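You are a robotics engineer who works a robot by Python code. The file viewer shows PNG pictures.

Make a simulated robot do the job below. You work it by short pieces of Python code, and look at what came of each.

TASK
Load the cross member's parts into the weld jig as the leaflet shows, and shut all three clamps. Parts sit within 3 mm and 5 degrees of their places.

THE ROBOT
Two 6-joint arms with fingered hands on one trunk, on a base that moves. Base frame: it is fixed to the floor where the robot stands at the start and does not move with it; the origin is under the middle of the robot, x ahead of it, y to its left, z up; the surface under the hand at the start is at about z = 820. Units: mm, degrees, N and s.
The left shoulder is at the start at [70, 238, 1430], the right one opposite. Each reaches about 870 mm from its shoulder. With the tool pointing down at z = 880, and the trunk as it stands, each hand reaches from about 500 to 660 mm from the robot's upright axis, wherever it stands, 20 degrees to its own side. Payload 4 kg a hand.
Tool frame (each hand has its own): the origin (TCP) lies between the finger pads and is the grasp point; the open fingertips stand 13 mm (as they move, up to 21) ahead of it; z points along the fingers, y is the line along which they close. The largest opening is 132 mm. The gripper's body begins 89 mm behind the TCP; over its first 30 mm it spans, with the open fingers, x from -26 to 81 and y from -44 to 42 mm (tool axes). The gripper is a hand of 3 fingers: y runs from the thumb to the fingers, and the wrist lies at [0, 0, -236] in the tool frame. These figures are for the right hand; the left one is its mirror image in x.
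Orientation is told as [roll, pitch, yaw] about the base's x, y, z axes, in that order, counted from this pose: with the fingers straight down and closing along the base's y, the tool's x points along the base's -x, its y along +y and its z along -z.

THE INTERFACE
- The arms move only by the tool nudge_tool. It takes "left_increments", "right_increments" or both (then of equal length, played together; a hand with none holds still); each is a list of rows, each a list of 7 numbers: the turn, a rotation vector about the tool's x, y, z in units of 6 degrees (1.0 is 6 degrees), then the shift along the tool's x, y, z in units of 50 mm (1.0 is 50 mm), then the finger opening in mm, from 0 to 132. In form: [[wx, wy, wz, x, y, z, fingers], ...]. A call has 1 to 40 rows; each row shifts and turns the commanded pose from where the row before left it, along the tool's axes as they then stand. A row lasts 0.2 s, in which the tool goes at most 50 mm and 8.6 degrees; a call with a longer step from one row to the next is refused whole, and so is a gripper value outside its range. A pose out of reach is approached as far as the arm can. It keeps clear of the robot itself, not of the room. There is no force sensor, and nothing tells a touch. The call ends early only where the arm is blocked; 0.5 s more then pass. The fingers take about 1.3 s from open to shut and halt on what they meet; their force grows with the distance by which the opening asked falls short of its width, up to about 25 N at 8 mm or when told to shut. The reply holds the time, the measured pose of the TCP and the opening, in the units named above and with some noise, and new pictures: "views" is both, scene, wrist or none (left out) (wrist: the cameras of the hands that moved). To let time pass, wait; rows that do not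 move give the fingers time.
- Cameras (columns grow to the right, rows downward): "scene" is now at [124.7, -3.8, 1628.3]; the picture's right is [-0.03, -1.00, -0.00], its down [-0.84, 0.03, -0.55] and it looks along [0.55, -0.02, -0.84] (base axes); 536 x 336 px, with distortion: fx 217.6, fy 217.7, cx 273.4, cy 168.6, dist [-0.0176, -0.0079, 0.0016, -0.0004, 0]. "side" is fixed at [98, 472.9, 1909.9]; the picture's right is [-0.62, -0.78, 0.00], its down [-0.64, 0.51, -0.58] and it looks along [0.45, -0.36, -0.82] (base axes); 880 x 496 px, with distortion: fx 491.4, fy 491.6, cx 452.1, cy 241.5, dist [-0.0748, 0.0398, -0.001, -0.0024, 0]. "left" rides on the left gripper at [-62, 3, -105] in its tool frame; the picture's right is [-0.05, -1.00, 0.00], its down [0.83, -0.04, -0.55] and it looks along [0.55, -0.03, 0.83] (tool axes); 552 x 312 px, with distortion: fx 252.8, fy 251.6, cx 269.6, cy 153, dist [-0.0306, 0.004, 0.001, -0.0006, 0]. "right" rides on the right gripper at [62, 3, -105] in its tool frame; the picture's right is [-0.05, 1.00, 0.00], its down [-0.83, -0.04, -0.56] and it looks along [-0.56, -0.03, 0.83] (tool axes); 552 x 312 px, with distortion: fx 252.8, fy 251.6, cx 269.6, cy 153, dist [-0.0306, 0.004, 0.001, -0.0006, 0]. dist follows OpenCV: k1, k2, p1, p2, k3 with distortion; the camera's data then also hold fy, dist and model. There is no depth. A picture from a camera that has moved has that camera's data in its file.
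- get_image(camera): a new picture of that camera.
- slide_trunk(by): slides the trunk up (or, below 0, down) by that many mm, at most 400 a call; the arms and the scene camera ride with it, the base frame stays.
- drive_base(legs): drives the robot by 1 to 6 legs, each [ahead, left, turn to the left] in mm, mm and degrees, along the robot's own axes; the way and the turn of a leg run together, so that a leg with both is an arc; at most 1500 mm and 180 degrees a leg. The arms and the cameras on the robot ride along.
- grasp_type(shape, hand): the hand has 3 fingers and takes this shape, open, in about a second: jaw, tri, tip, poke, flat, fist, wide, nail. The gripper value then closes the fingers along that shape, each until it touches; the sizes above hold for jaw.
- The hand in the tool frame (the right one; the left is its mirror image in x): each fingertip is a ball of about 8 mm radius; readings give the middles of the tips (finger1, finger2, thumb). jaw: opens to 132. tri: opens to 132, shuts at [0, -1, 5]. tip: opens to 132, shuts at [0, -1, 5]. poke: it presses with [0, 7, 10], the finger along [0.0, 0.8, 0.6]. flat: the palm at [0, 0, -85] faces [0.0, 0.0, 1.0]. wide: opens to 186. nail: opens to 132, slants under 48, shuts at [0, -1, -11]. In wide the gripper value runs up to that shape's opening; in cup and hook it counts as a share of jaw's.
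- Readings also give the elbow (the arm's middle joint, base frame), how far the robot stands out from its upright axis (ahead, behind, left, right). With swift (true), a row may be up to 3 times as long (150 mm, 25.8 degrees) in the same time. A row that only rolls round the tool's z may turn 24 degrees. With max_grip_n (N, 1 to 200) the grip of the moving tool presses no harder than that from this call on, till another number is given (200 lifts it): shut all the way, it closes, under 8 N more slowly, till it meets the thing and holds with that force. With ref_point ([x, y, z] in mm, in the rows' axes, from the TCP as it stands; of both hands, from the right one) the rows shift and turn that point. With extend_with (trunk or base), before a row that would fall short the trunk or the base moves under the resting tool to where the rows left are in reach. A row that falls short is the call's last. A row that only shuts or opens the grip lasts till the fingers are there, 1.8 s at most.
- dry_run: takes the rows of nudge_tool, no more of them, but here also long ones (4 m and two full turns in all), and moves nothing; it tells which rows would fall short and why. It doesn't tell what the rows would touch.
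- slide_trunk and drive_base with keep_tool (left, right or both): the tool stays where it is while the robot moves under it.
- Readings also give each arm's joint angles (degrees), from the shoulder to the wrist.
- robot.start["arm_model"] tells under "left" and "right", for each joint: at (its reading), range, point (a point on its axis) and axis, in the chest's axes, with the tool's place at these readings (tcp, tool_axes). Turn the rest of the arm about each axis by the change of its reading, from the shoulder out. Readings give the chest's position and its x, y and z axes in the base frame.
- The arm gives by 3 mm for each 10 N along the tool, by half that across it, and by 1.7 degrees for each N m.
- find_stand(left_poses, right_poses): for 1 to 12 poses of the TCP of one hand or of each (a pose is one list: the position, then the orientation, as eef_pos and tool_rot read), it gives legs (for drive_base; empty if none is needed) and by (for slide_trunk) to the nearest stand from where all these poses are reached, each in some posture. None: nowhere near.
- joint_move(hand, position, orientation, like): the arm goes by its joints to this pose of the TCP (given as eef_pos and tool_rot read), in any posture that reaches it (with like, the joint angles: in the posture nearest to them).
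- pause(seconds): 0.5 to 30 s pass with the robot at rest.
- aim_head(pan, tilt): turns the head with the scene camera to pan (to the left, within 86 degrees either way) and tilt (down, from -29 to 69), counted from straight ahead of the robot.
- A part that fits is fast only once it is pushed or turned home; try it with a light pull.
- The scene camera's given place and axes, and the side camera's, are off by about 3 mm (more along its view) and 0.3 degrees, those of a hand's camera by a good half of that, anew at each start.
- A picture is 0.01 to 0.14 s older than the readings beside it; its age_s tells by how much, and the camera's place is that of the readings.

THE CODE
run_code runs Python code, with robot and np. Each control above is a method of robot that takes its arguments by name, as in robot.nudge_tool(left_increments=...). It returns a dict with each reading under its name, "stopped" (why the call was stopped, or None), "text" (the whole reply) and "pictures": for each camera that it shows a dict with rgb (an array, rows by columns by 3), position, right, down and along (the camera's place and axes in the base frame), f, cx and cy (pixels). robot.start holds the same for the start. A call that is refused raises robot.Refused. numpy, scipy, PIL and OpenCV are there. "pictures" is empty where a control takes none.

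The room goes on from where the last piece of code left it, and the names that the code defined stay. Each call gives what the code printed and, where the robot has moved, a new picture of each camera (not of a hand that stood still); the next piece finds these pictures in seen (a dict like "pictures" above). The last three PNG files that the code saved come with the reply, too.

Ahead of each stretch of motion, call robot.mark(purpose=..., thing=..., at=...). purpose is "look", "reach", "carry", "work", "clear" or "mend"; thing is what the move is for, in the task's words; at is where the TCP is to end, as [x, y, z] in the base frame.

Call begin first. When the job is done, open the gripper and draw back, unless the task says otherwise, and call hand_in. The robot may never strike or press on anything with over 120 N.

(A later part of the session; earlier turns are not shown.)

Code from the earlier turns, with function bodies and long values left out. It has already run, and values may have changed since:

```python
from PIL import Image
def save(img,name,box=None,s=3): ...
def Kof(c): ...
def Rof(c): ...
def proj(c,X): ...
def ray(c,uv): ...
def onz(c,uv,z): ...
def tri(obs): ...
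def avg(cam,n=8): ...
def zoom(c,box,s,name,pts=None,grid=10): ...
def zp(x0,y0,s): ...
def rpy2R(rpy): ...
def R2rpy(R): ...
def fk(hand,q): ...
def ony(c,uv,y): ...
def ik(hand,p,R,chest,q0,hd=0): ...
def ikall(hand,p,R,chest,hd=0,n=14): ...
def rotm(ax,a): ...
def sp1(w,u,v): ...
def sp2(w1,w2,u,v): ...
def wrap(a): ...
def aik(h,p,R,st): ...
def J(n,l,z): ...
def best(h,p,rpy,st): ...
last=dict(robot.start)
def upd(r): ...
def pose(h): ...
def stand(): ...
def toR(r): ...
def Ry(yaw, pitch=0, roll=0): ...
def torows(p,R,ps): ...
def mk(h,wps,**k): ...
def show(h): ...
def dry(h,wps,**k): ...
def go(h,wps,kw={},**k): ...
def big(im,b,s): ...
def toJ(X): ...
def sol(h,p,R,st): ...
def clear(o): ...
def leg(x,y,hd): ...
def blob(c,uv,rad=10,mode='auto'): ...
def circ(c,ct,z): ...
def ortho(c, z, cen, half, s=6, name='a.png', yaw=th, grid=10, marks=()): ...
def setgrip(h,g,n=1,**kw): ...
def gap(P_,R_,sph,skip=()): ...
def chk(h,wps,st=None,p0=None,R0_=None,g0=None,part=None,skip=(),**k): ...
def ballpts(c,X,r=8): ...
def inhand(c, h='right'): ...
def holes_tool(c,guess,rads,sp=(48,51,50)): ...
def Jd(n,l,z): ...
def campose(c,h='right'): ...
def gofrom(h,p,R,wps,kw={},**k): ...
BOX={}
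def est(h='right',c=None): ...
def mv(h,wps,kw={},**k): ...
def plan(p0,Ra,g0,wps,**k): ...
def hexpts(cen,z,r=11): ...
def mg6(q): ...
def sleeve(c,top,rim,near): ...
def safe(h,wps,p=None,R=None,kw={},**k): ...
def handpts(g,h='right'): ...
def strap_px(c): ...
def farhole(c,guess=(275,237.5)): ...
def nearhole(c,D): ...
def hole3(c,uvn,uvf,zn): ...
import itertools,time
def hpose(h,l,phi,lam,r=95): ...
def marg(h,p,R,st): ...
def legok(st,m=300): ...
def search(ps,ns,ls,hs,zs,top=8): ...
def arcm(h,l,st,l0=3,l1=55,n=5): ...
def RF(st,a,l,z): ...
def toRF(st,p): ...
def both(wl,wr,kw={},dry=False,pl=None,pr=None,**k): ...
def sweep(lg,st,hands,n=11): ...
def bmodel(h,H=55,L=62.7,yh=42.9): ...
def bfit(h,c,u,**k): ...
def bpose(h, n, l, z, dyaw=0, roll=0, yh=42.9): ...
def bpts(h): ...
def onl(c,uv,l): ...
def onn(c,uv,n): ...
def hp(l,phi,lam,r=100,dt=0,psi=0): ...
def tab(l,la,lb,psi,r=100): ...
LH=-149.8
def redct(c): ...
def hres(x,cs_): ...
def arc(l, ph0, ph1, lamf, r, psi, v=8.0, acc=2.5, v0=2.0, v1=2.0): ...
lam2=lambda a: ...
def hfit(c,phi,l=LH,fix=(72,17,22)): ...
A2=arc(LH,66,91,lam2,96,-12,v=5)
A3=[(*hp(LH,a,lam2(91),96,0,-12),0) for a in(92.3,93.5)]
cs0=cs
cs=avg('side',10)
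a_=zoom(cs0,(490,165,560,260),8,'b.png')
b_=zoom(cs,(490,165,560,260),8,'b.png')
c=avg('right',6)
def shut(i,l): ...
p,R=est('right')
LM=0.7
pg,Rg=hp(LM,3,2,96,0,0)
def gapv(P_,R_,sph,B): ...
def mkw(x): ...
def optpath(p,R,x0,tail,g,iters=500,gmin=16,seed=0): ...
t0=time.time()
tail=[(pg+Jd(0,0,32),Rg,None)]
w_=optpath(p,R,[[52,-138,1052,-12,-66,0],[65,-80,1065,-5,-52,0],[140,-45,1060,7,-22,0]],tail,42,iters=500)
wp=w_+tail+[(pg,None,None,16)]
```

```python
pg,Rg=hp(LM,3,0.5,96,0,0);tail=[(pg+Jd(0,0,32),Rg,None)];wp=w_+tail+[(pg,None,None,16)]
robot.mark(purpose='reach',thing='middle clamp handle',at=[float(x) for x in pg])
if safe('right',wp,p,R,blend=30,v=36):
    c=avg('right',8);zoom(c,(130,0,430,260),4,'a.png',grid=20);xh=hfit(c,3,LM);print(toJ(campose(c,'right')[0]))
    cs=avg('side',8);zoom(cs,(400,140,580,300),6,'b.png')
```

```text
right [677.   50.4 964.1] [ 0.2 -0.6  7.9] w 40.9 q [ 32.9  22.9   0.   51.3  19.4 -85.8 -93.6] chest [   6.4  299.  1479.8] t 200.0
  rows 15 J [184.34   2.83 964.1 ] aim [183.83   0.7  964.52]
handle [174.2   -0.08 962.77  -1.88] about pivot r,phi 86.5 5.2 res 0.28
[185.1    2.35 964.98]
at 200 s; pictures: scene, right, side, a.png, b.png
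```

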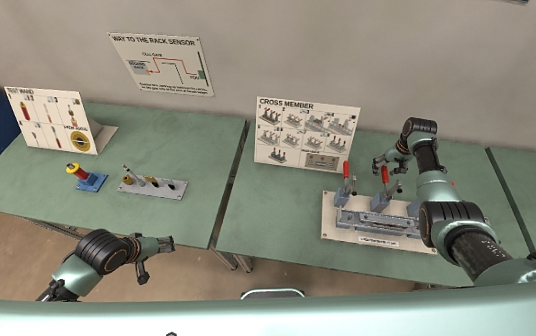

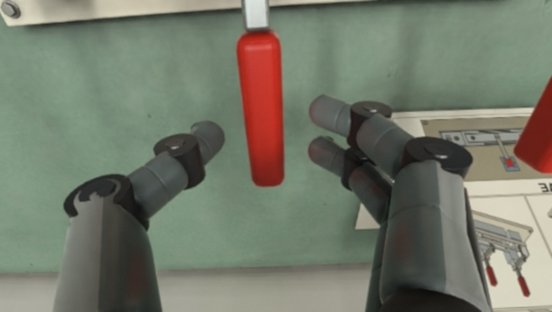

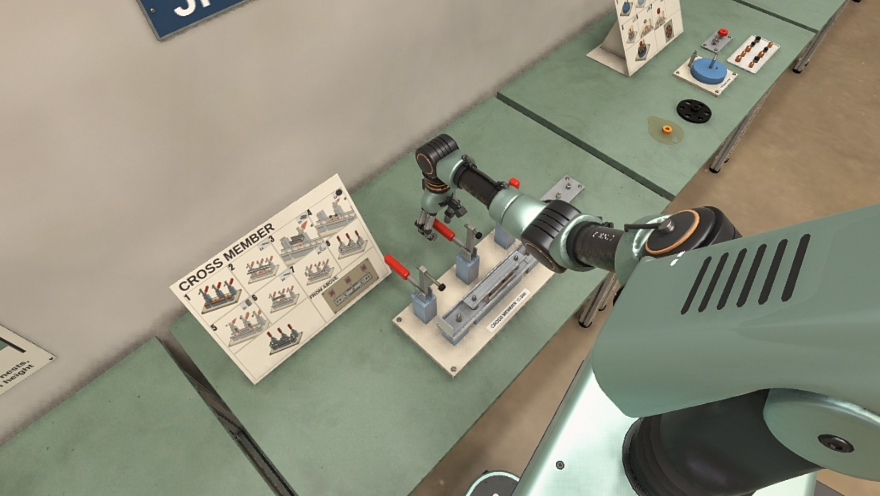

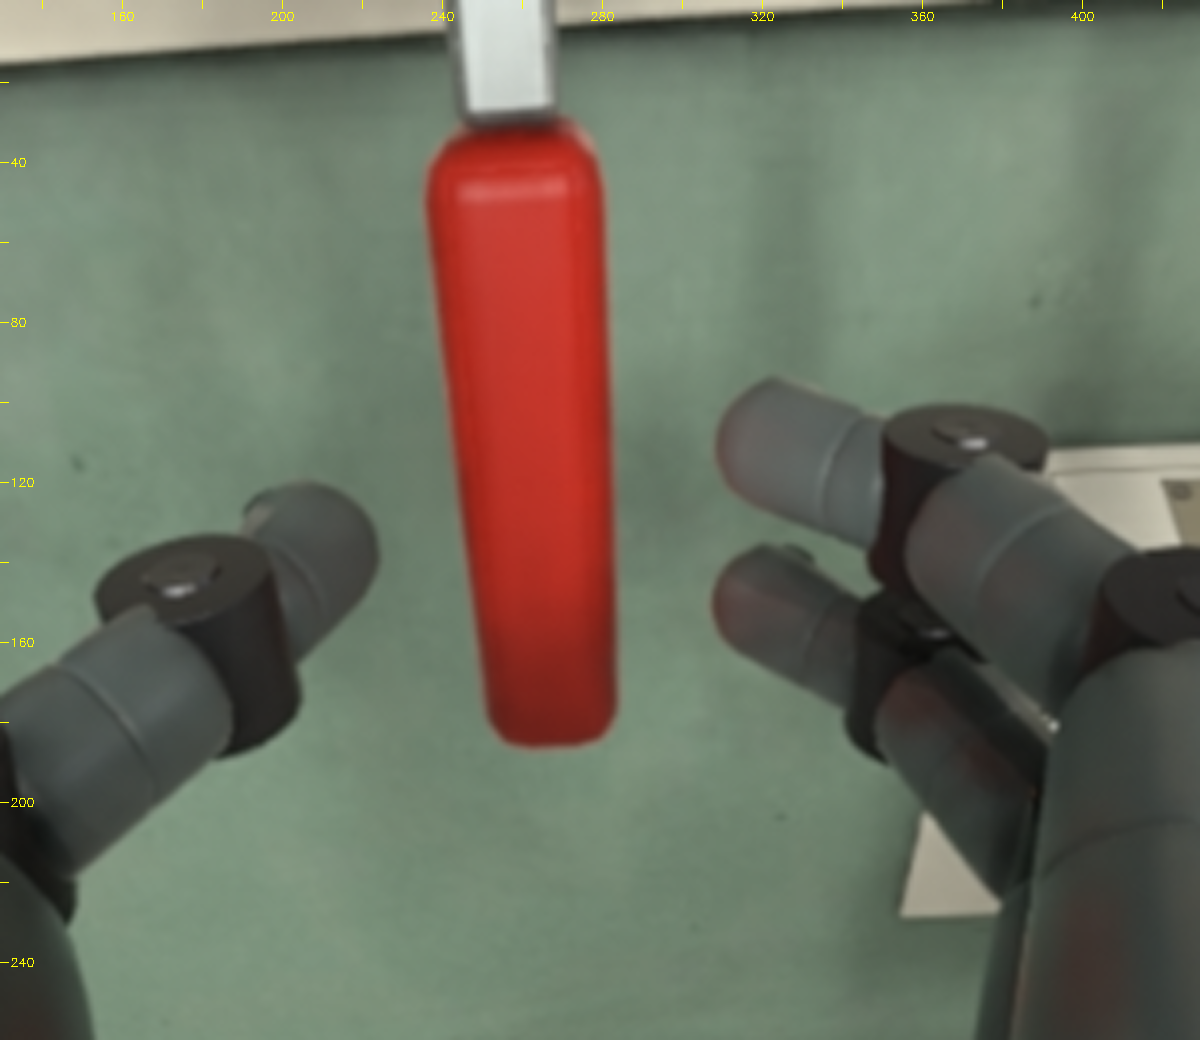

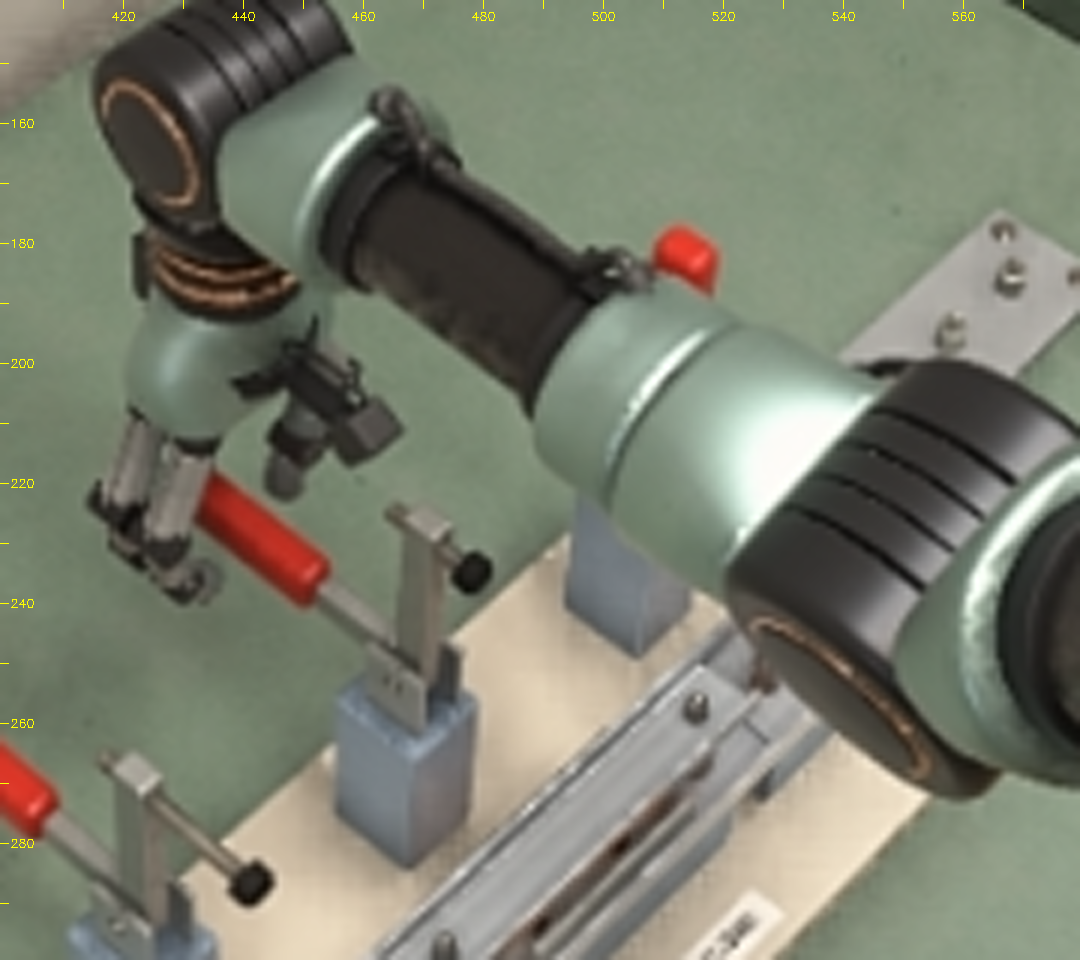

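```python
lam1=lambda a:0.5+61.5*(a-3)/87
p,R=est('right');LM=float(toJ(p)[1])-0.5;p0_,R0_=hp(LM,3,0.5,96,0,0)
A=arc(LM,3,92.3,lam1,96,0,v=7.5,acc=2.0,v1=1.2);rows=torows(p,R,A);print(len(rows),toJ(p),toJ(p0_))
t=robot.dry_run(right_increments=rows)['text'];print(t)
if t.startswith('every'):
    setgrip('right',0)
    if last['right_width']>10:
        robot.mark(purpose='work',thing='middle clamp',at=[float(x) for x in A[-1][0]])
        upd(robot.nudge_tool(right_increments=rows));show('right');print(toJ(pose('right')[0]),toJ(A[-1][0]),last['right_fingertips'])
    c=avg('right',6);zoom(c,(130,0,430,260),4,'a.png',grid=20);hfit(c,90,LM)
    cs=avg('side',8);zoom(cs,(400,160,580,340),6,'b.png');cS=avg('scene',6);zoom(cS,(325,150,465,250),8,'c.png')
```

```text
15 [184.72   2.59 964.54] [183.83   2.09 964.52]
every row is in reach
right fingertips at the last pose, as now bent (base frame): [[569.0, 64.0, 1039.0], [579.0, 65.0, 1060.0], [581.0, 6.0, 1050.0]]
right [677.3  49.1 961.8] [ 0.2 -0.6  7.8] w 12.2 q [ 32.9  23.    0.   51.2  19.5 -85.8 -93.6] chest [   6.8  298.5 1479.8] t 201.9
  tips [[11.7, 15.0, 4.8], [-11.8, 14.3, 4.9], [-0.1, -13.5, 4.7]]
right [ 577.1   36.  1055.3] [ -0.9 -63.9   8.3] w 12.3 q [-34.5  42.8   0.  113.9 -28.2 -27.7 -16.6] chest [   6.2  295.9 1480. ] t 205.2
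[  83.41    1.77 1055.3 ] [  80.12    2.09 1052.92] [[11.9, 14.1, 4.8], [-12.6, 13.6, 3.8], [-0.1, -13.5, 4.7]]
handle [  85.83   -1.88 1044.82   89.67] about pivot r,phi 89.8 91.4 res 0.44
at 205 s; pictures: scene, right, side, a.png, b.png, c.png
```

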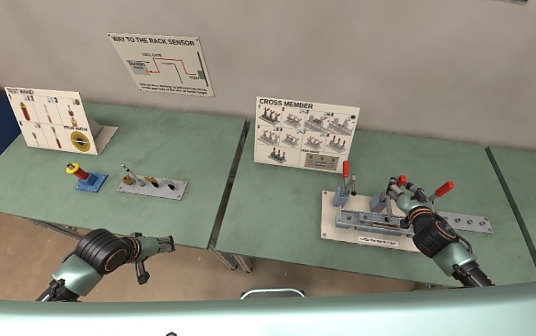

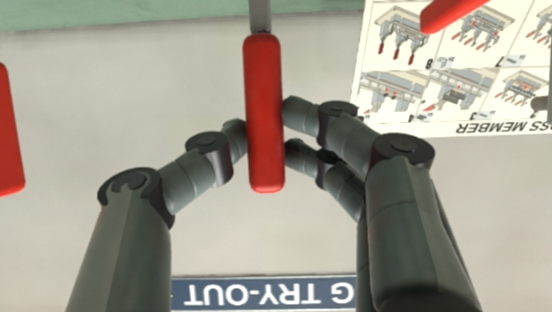

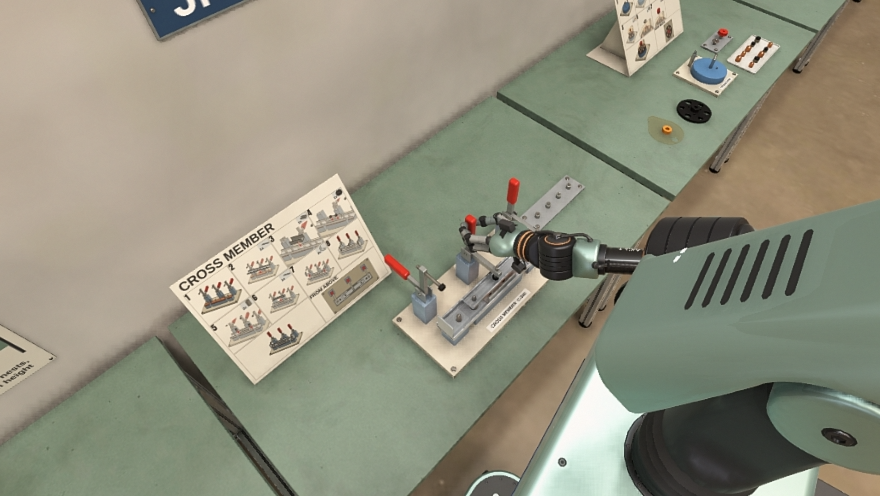

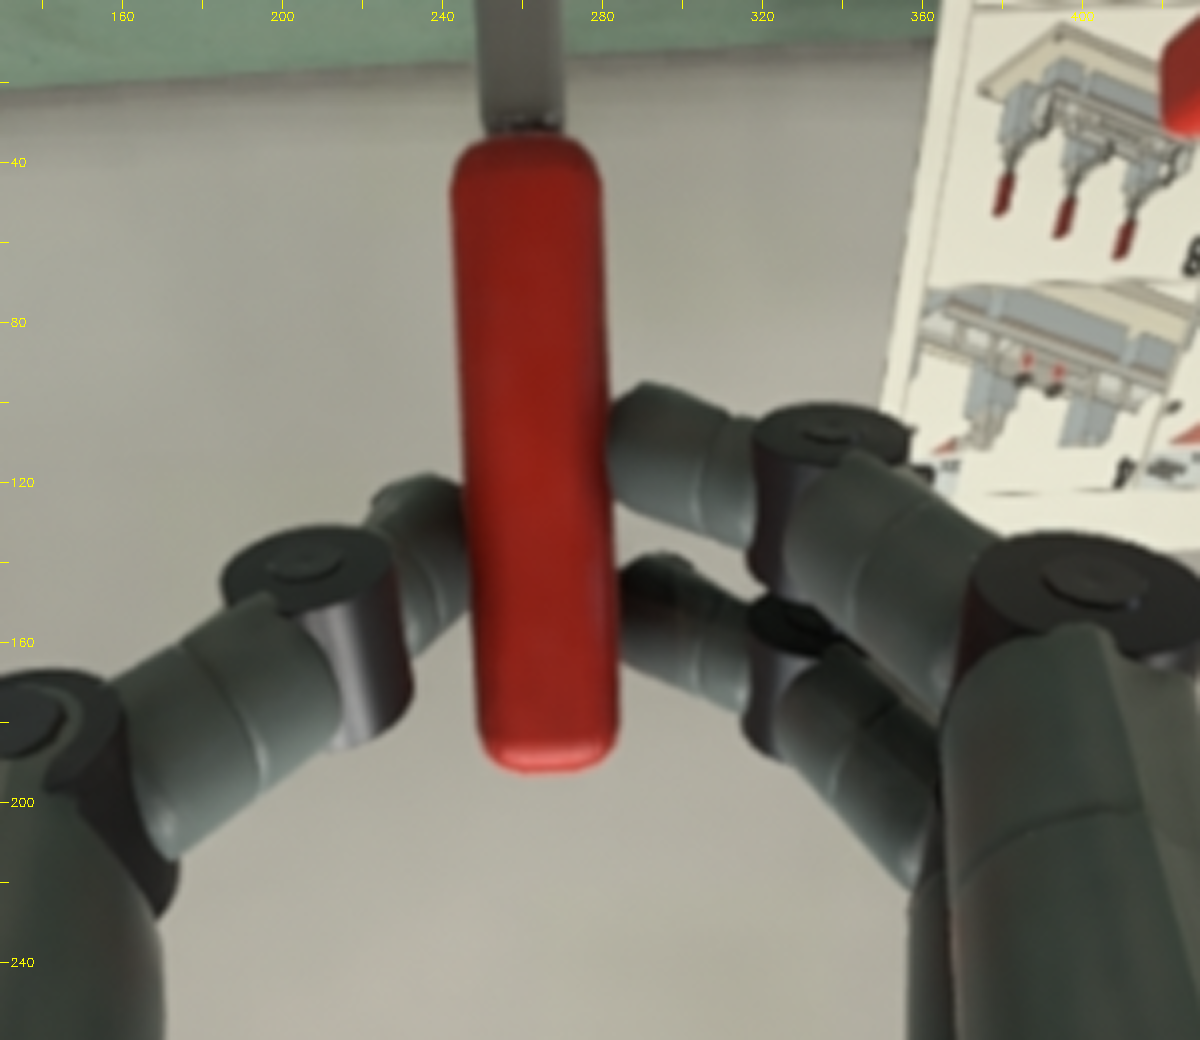

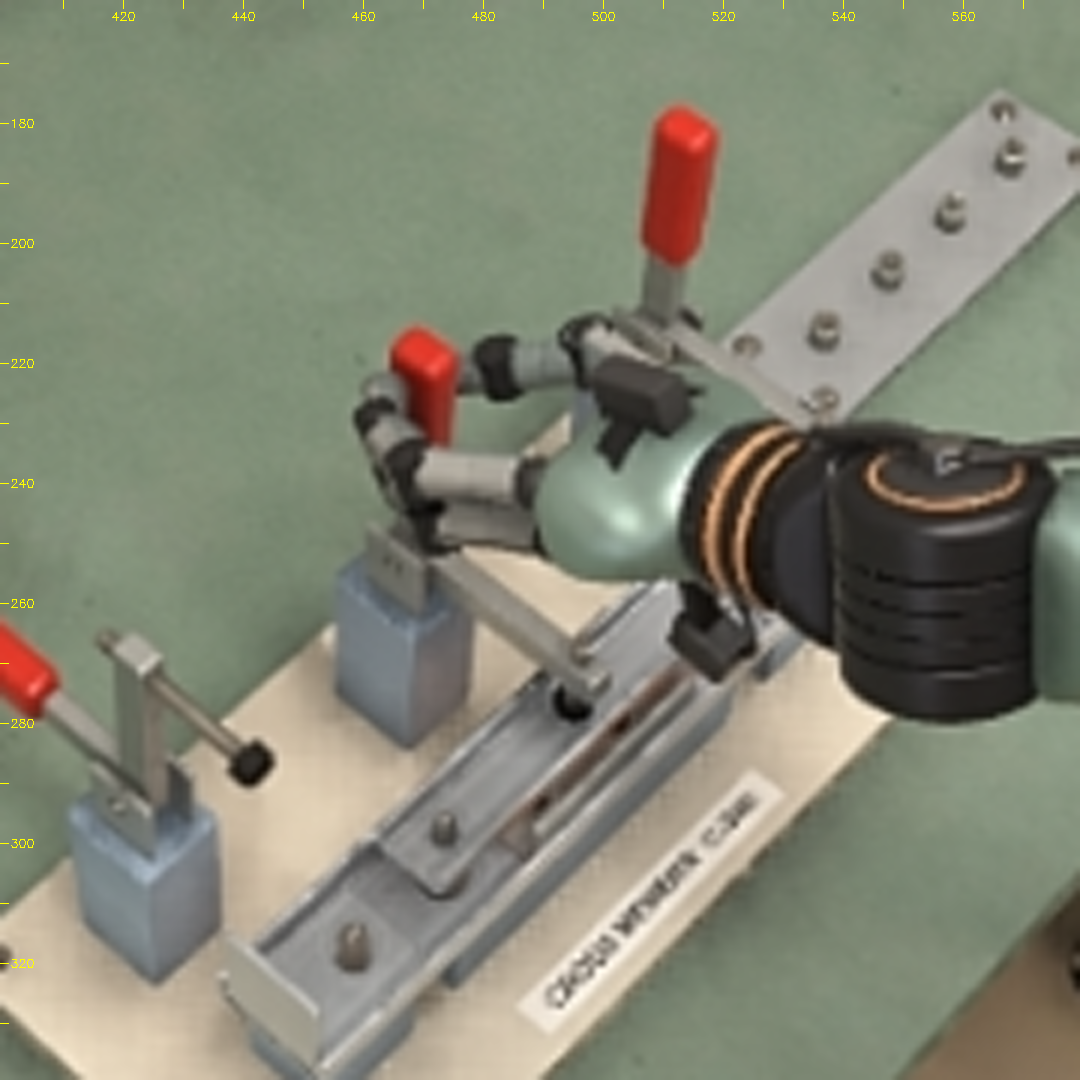

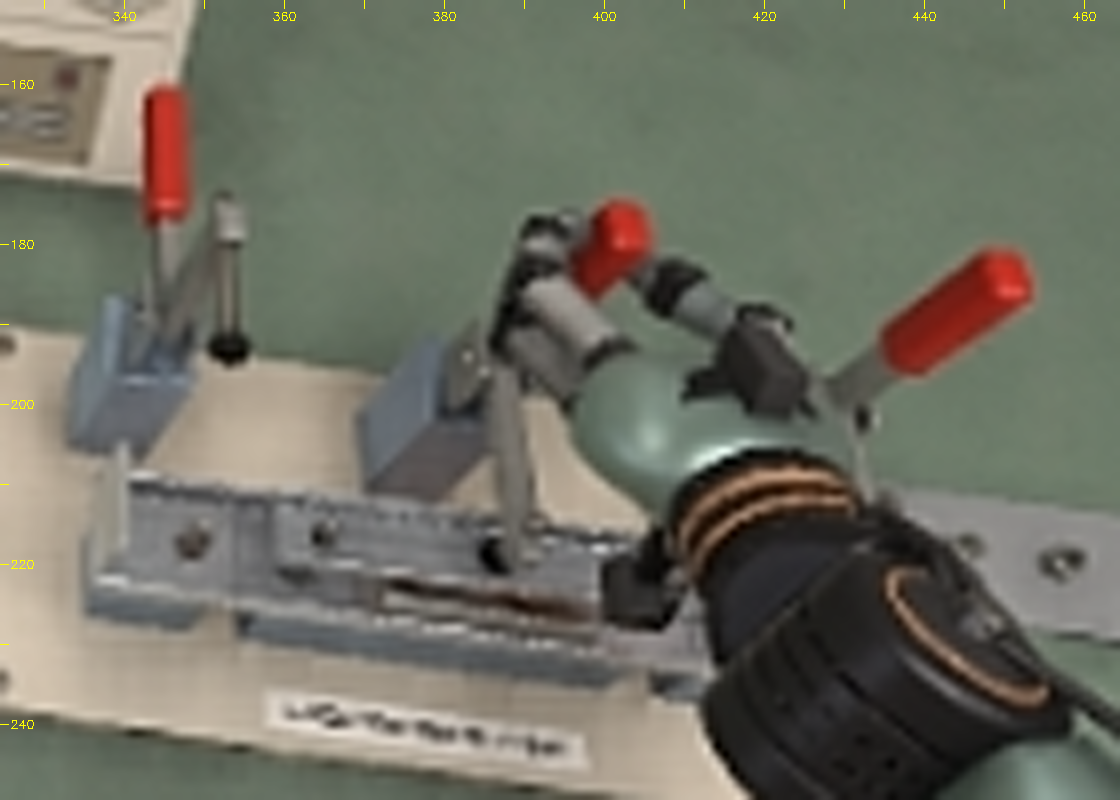

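```python
robot.mark(purpose='clear',thing='middle clamp handle',at=[float(x) for x in J(50,15,1060)])
setgrip('right',42);c=avg('right',6);hfit(c,90,0)
shut(1,0)
p,R=est('right');LL=151.5
pg,Rg=hp(LL,3,0.5,96,0,3);tail=[(pg+Jd(0,-1.5,32),Rg,None)]
w_=optpath(p,R,[[47,8,1058,7,-60,0],[72,70,1075,10,-45,0],[137,115,1074,9,-25,0]],tail,42,iters=600,gmin=18)
wp=w_+tail+[(pg,None,None,16)];chk('right',wp,p0=p,R0_=R,blend=30,v=36)
print(robot.dry_run(right_increments=torows(p,R,plan(p,R,42,wp,blend=30,v=36)))['text'])
tab(LL,0.5,62,3,96);print([round(float(x)) for x in pg])
```

```text
right [ 572.9   37.4 1053.3] [ -0.9 -63.4   8.2] w 41.2 q [-34.6  42.5   0.  113.8 -27.5 -27.8 -17.3] chest [   4.1  298.  1480.6] t 206.8
  tips [[11.9, 28.8, 4.9], [-11.5, 29.3, 6.1], [-0.5, -30.3, 3.7]]
handle [  84.68   -2.27 1044.76   90.48] about pivot r,phi 89.8 92.1 res 0.28
21.6 [[  26.    3. 1056.   10.  -57.   15.]
 [  70.   73. 1067.   -6.  -51.   -0.]
 [ 167.   85. 1054.    1.  -27.    2.]]
[  71.    3. 1054.] (29, 237) (10, 'handle1') 
[  51.    3. 1055.] (25, 254) (17, 'handle1') 
[  34.   10. 1057.] (21, 254) (30, 'handle1') 
[  49.   39. 1062.] (20, 241) (21, 'handle1') 
[  70.   65. 1065.] (21, 228) (20, 'handle1') 
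[  96.   76. 1064.] (24, 220) (21, 'handle1') 
[ 126.   80. 1060.] (31, 219) (18, 'arm0') 
[ 154.   85. 1054.] (32, 218) (27, 'pad0') 
[ 168.   97. 1043.] (27, 212) (34, 'pad0') 
[ 174.  113. 1029.] (24, 202) (39, 'handle0') 
[ 179.  131. 1014.] (22, 192) (25, 'handle0') 
[ 182.  144. 1001.] (21, 186) (18, 'handle0') 
[184. 150. 989.] (22, 179) (14, 'handle0') 
[184. 151. 974.] (25, 169) (12, 'handle0') 
[184. 151. 965.] (27, 162) (10, 'arm0') 
every row is in reach
right fingertips at the last pose, as now bent (base frame): [[642.0, 224.0, 960.0], [666.0, 227.0, 960.0], [662.0, 167.0, 958.0]]
151.5 0.5 62 3 34/8,9,-88(26) 21/8,9,-87(27) 10/9,7,-80(32) 0/8,3,-69(31) -12/7,-2,-53(28) -18/5,-6,-42(27) -23/4,-11,-32(26) (13, 'arm0')
[657, 197, 965]
at 207 s; pictures: scene, right, side
```

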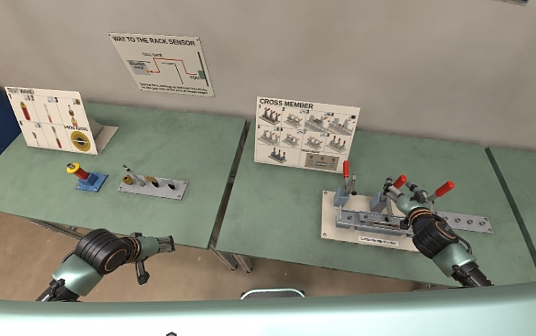

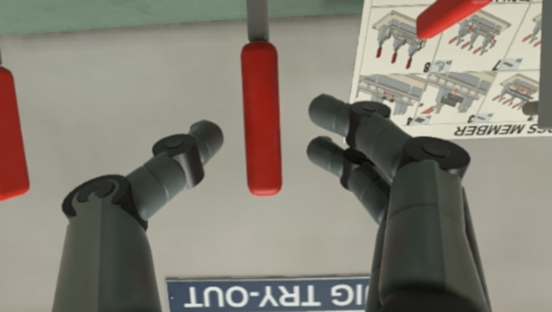

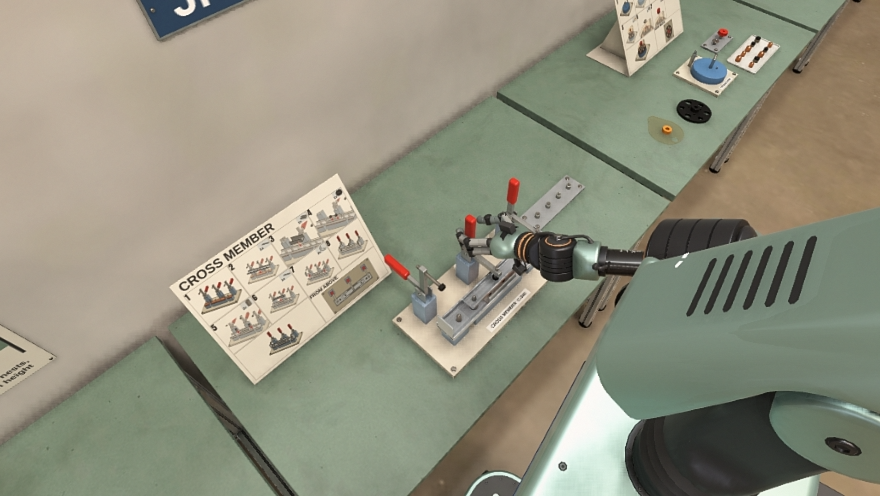

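```python
robot.mark(purpose='reach',thing='left clamp handle',at=[float(x) for x in pg])
if safe('right',wp,p,R,blend=30,v=36):
    c=avg('right',8);zoom(c,(130,0,430,260),4,'a.png',grid=20);xh=hfit(c,3,LL);print(toJ(campose(c,'right')[0]))
    cs=avg('side',8);zoom(cs,(350,170,560,350),5,'b.png')
```

```text
right [658.  196.7 964.2] [ 3.  -0.7  7.7] w 41.2 q [ 33.    8.5   0.   56.7  10.  -88.9 -84.1] chest [   6.2  300.6 1479.3] t 210.8
  rows 15 J [184.85 150.36 964.2 ] aim [183.83 151.26 964.52]
handle [173.07 148.5  962.57  -2.1 ] about pivot r,phi 85.4 5.1 res 0.39
[185.49 150.67 964.62]
at 211 s; pictures: scene, right, side, a.png, b.png
```

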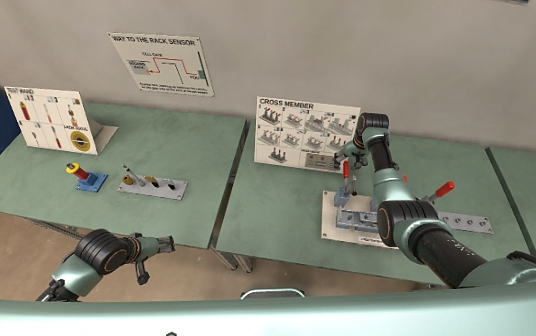

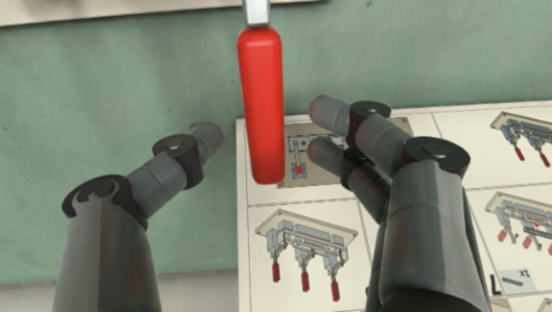

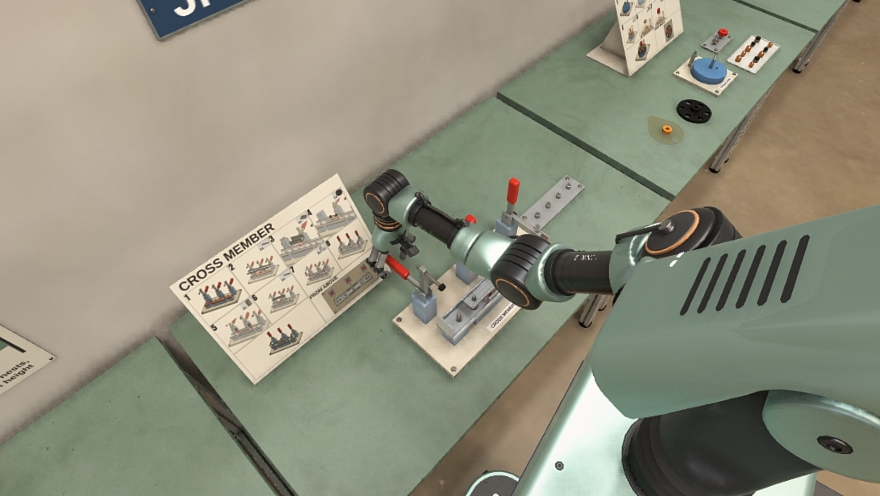

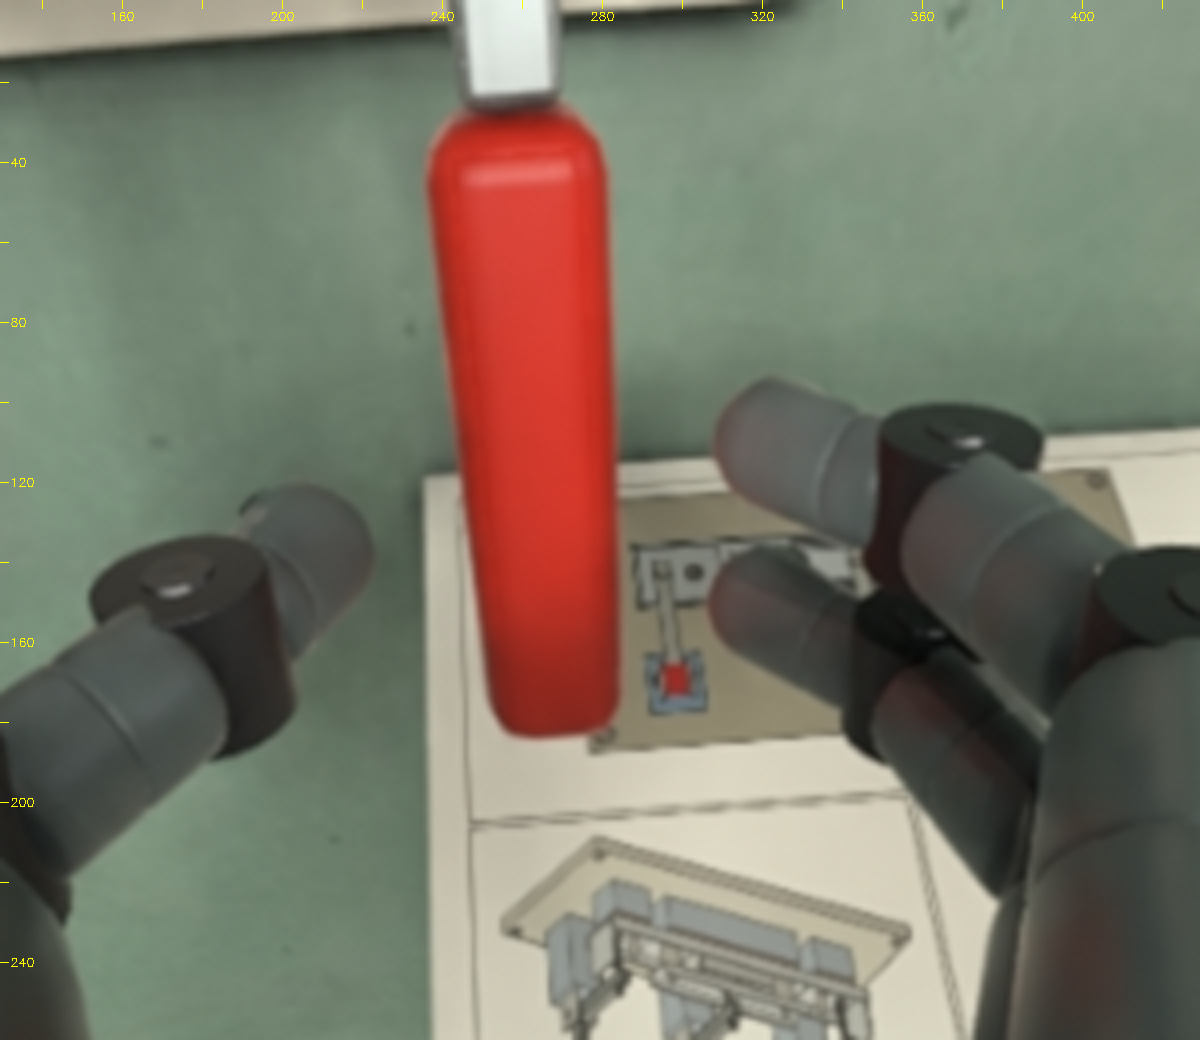

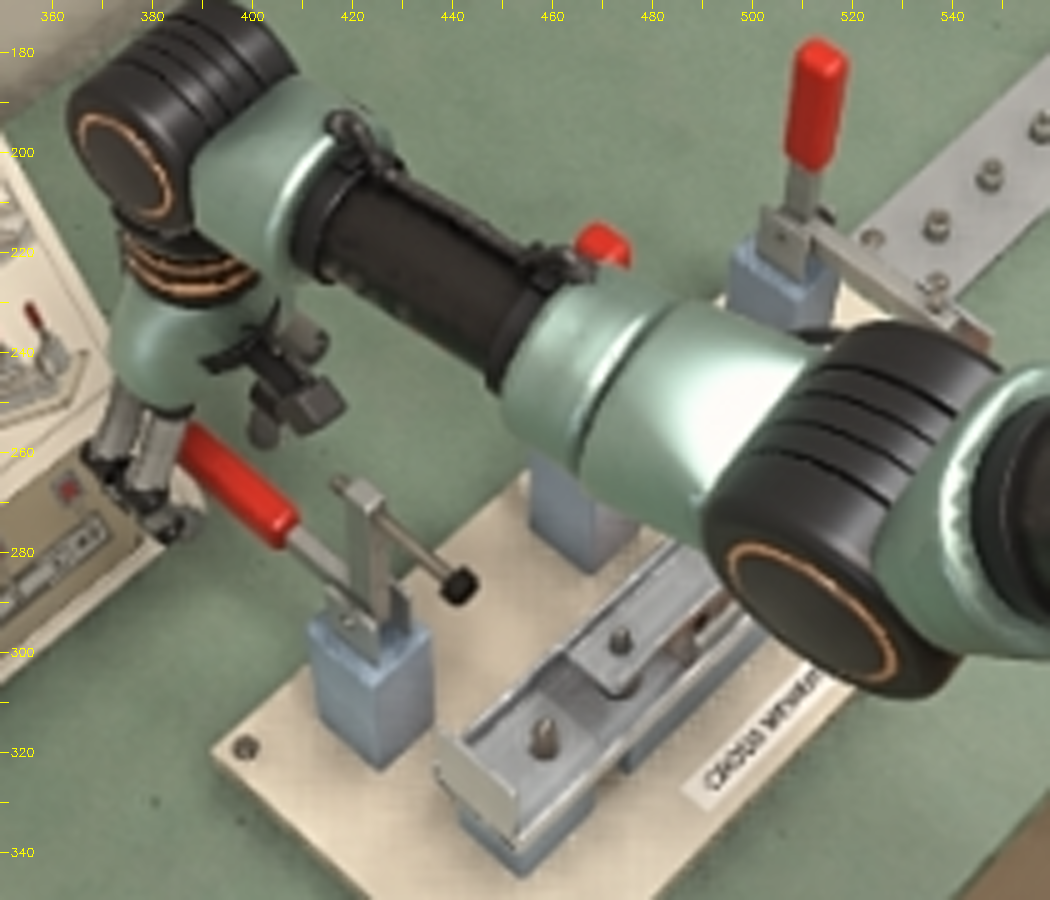

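```python
p,R=est('right');LL=float(toJ(p)[1])-0.2
A=arc(LL,3,93.0,lam1,96,3,v=7.5,acc=2.0,v1=1.2);rows=torows(p,R,A);print(len(rows),toJ(p))
t=robot.dry_run(right_increments=rows)['text'];print(t)
if t.startswith('every'):
    setgrip('right',0)
    if last['right_width']>10:
        robot.mark(purpose='work',thing='left clamp',at=[float(x) for x in A[-1][0]])
        upd(robot.nudge_tool(right_increments=rows));show('right');print(toJ(pose('right')[0]),toJ(A[-1][0]),last['right_fingertips'])
    c=avg('right',6);zoom(c,(130,0,430,260),4,'a.png',grid=20);hfit(c,90,LL)
    cs=avg('side',8);zoom(cs,(380,160,580,360),5,'b.png');cS=avg('scene',6);zoom(cS,(315,150,465,250),8,'c.png')
```

```text
15 [185.17 150.52 964.41]
every row is in reach
right fingertips at the last pose, as now bent (base frame): [[547.0, 210.0, 1039.0], [557.0, 212.0, 1061.0], [562.0, 153.0, 1050.0]]
right [657.5 197.6 963.4] [ 3.1 -0.7  7.7] w 14.5 q [ 33.    8.5   0.   56.5  10.1 -88.7 -84.2] chest [   6.2  300.6 1479.3] t 212.8
  tips [[12.0, 14.2, 4.5], [-12.4, 13.4, 5.0], [-0.2, -15.8, 2.9]]
right [ 556.2  182.9 1056.1] [ -0.3 -64.7  11.1] w 13.9 q [-25.8   5.1   0.  117.4 -14.3 -28.3 -69.1] chest [   6.   299.9 1480.3] t 216.0
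[  82.12  150.15 1056.1 ] [  78.93  150.11 1052.83] [[11.9, 15.2, 5.5], [-12.4, 13.4, 5.0], [-0.2, -15.8, 2.9]]
handle [  85.6   146.83 1044.61   91.95] about pivot r,phi 89.6 91.5 res 0.47
at 216 s; pictures: scene, right, side, a.png, b.png, c.png
```

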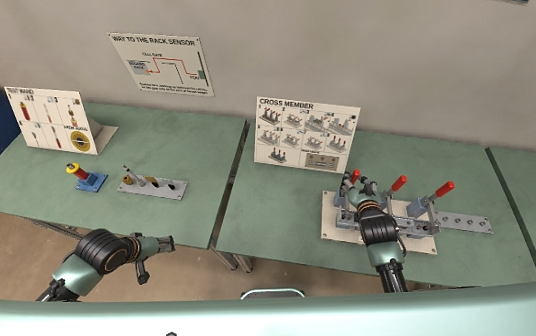

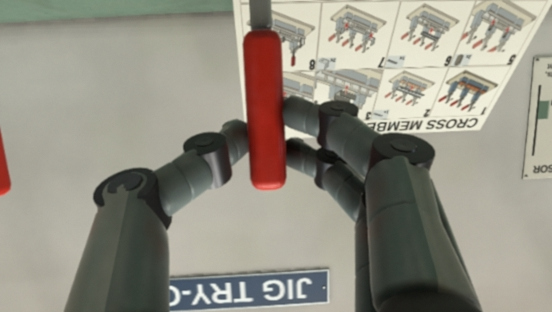

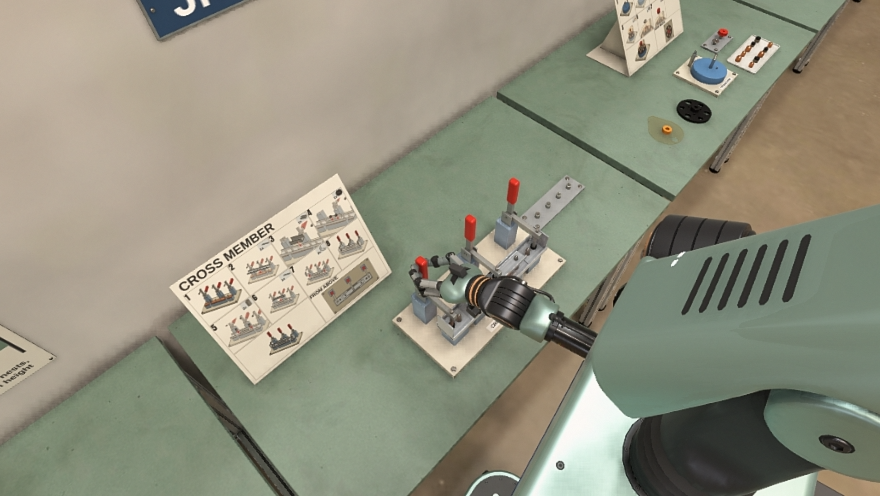

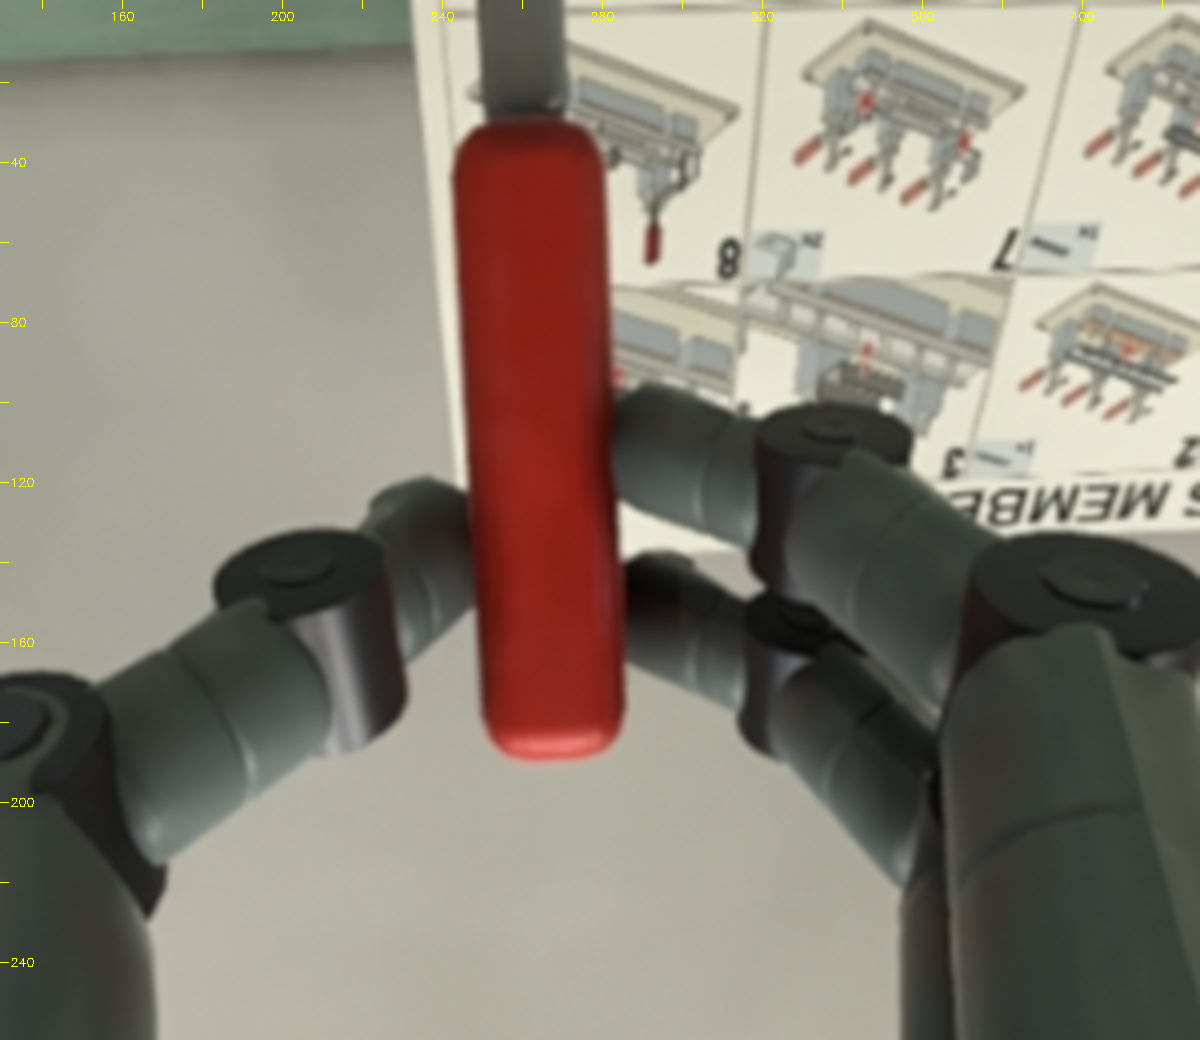

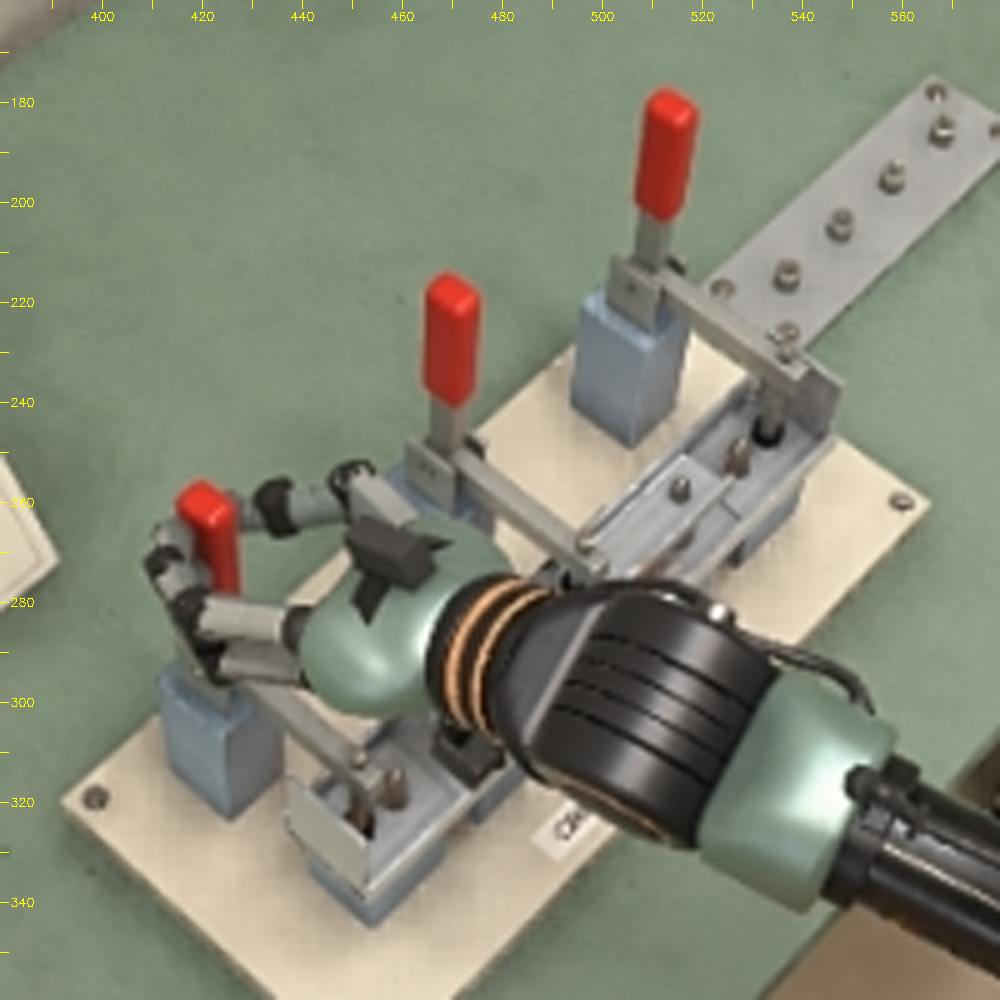

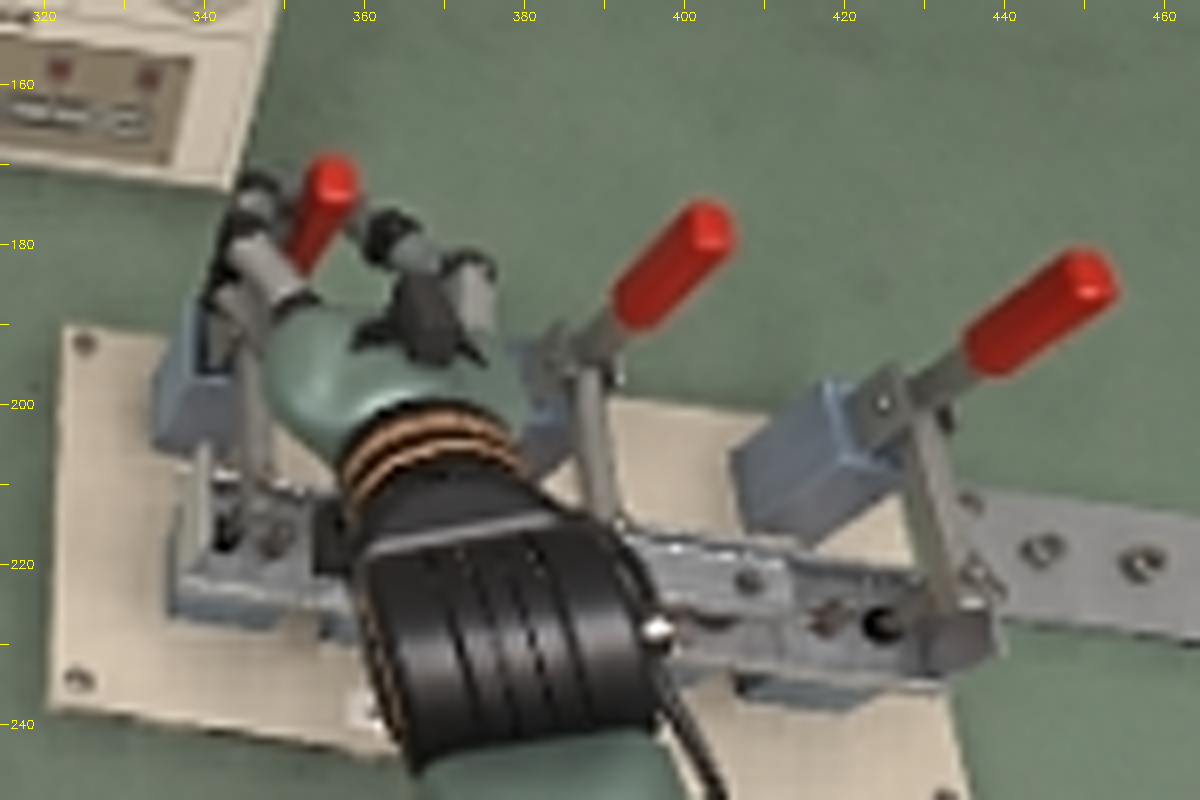

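```python
pe=J(-112,85,1010);Re=Ry(7.6,-10)
robot.mark(purpose='clear',thing='left clamp handle',at=[float(x) for x in pe])
setgrip('right',60);c=avg('right',6);hfit(c,90,LL)
shut(0,151);p,R=est('right')
for pe,Re in((J(-100,85,1010),Ry(7.6,-8)),(J(-90,90,1020),Ry(7.6,-12)),(J(-80,110,1020),Ry(7.6,-15))):
    wp=[(J(35,147,1062),Ry(9,-52),None),(J(-35,125,1052),Ry(8,-28),None),(pe,Re,None)]
    print(toJ(pe));chk('right',wp,p0=p,R0_=R,blend=30)
    print(robot.dry_run(right_increments=torows(p,R,plan(p,R,60,wp,blend=30)))['text'][:200])
```

```text
right [ 552.2  181.9 1052.3] [ -0.3 -63.9  10.9] w 60.1 q [-26.    4.9   0.  117.2 -14.2 -28.8 -69.3] chest [   4.9  299.  1479. ] t 217.6
  tips [[11.6, 37.7, 3.7], [-12.1, 38.2, 5.0], [0.5, -38.9, 3.6]]
handle [  84.71  147.37 1044.85   91.72] about pivot r,phi 89.9 92.1 res 0.29
[-100.   85. 1010.]
[  71.  149. 1054.] (25, 211) (20, 'handle0') 
[  56.  148. 1058.] (21, 227) (21, 'handle0') 
[  32.  145. 1060.] (16, 250) (33, 'handle0') 
[  10.  139. 1058.] (12, 266) (49, 'handle0') 
[ -12.  132. 1055.] (9, 277) (60, 'pad0') 
[ -33.  124. 1050.] (8, 282) (62, 'pad0') 
[ -59.  110. 1036.] (9, 282) (61, 'pad0') 
[ -81.   97. 1022.] (10, 277) (65, 'pad0') 
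[ -94.   89. 1014.] (12, 273) (73, 'pad0') 
[-100.   85. 1010.] (13, 271) (78, 'pad0') 
every row is in reach
right fingertips at the last pose, as now bent (base frame): [[369.0, 131.0, 1002.0], [392.0, 134.0, 1006.0], [390.0, 56.0, 1005.0]]
[ -90.   90. 1020.]
[  72.  149. 1054.] (25, 210) (20, 'handle0') 
[  58.  148. 1057.] (21, 225) (20, 'handle0') 
[  36.  146. 1060.] (16, 247) (30, 'handle0') 
[  14.  141. 1059.] (13, 263) (46, 'handle0') 
[  -7.  134. 1056.] (10, 274) (60, 'pad0') 
[ -27.  127. 1052.] (9, 281) (61, 'pad0') 
[ -51.  115. 1042.] (8, 284) (63, 'pad0') 
[ -72.  102. 1031.] (9, 282) (64, 'pad0') 
[ -84.   94. 1023.] (10, 280) (69, 'pad0') 
[ -90.   90. 1020.] (10, 279) (72, 'pad0') 
every row is in reach
right fingertips at the last pose, as now bent (base frame): [[378.0, 137.0, 1011.0], [402.0, 140.0, 1016.0], [400.0, 62.0, 1015.0]]
[ -80.  110. 1020.]
[  71.  149. 1054.] (25, 211) (20, 'handle0') 
[  55.  148. 1058.] (21, 228) (21, 'handle0') 
[  32.  145. 1060.] (16, 250) (33, 'handle0') 
[   9.  139. 1058.] (12, 266) (50, 'handle0') 
[ -13.  132. 1055.] (9, 277) (60, 'pad0') 
[ -35.  125. 1049.] (8, 282) (62, 'pad0') 
[ -59.  117. 1035.] (9, 281) (60, 'pad0') 
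[ -74.  112. 1024.] (10, 276) (61, 'pad0') 
[ -80.  110. 1020.] (10, 274) (63, 'pad0') 
every row is in reach
right fingertips at the last pose, as now bent (base frame): [[386.0, 158.0, 1011.0], [409.0, 161.0, 1017.0], [407.0, 84.0, 1015.0]]
at 218 s; pictures: scene, right, side
```

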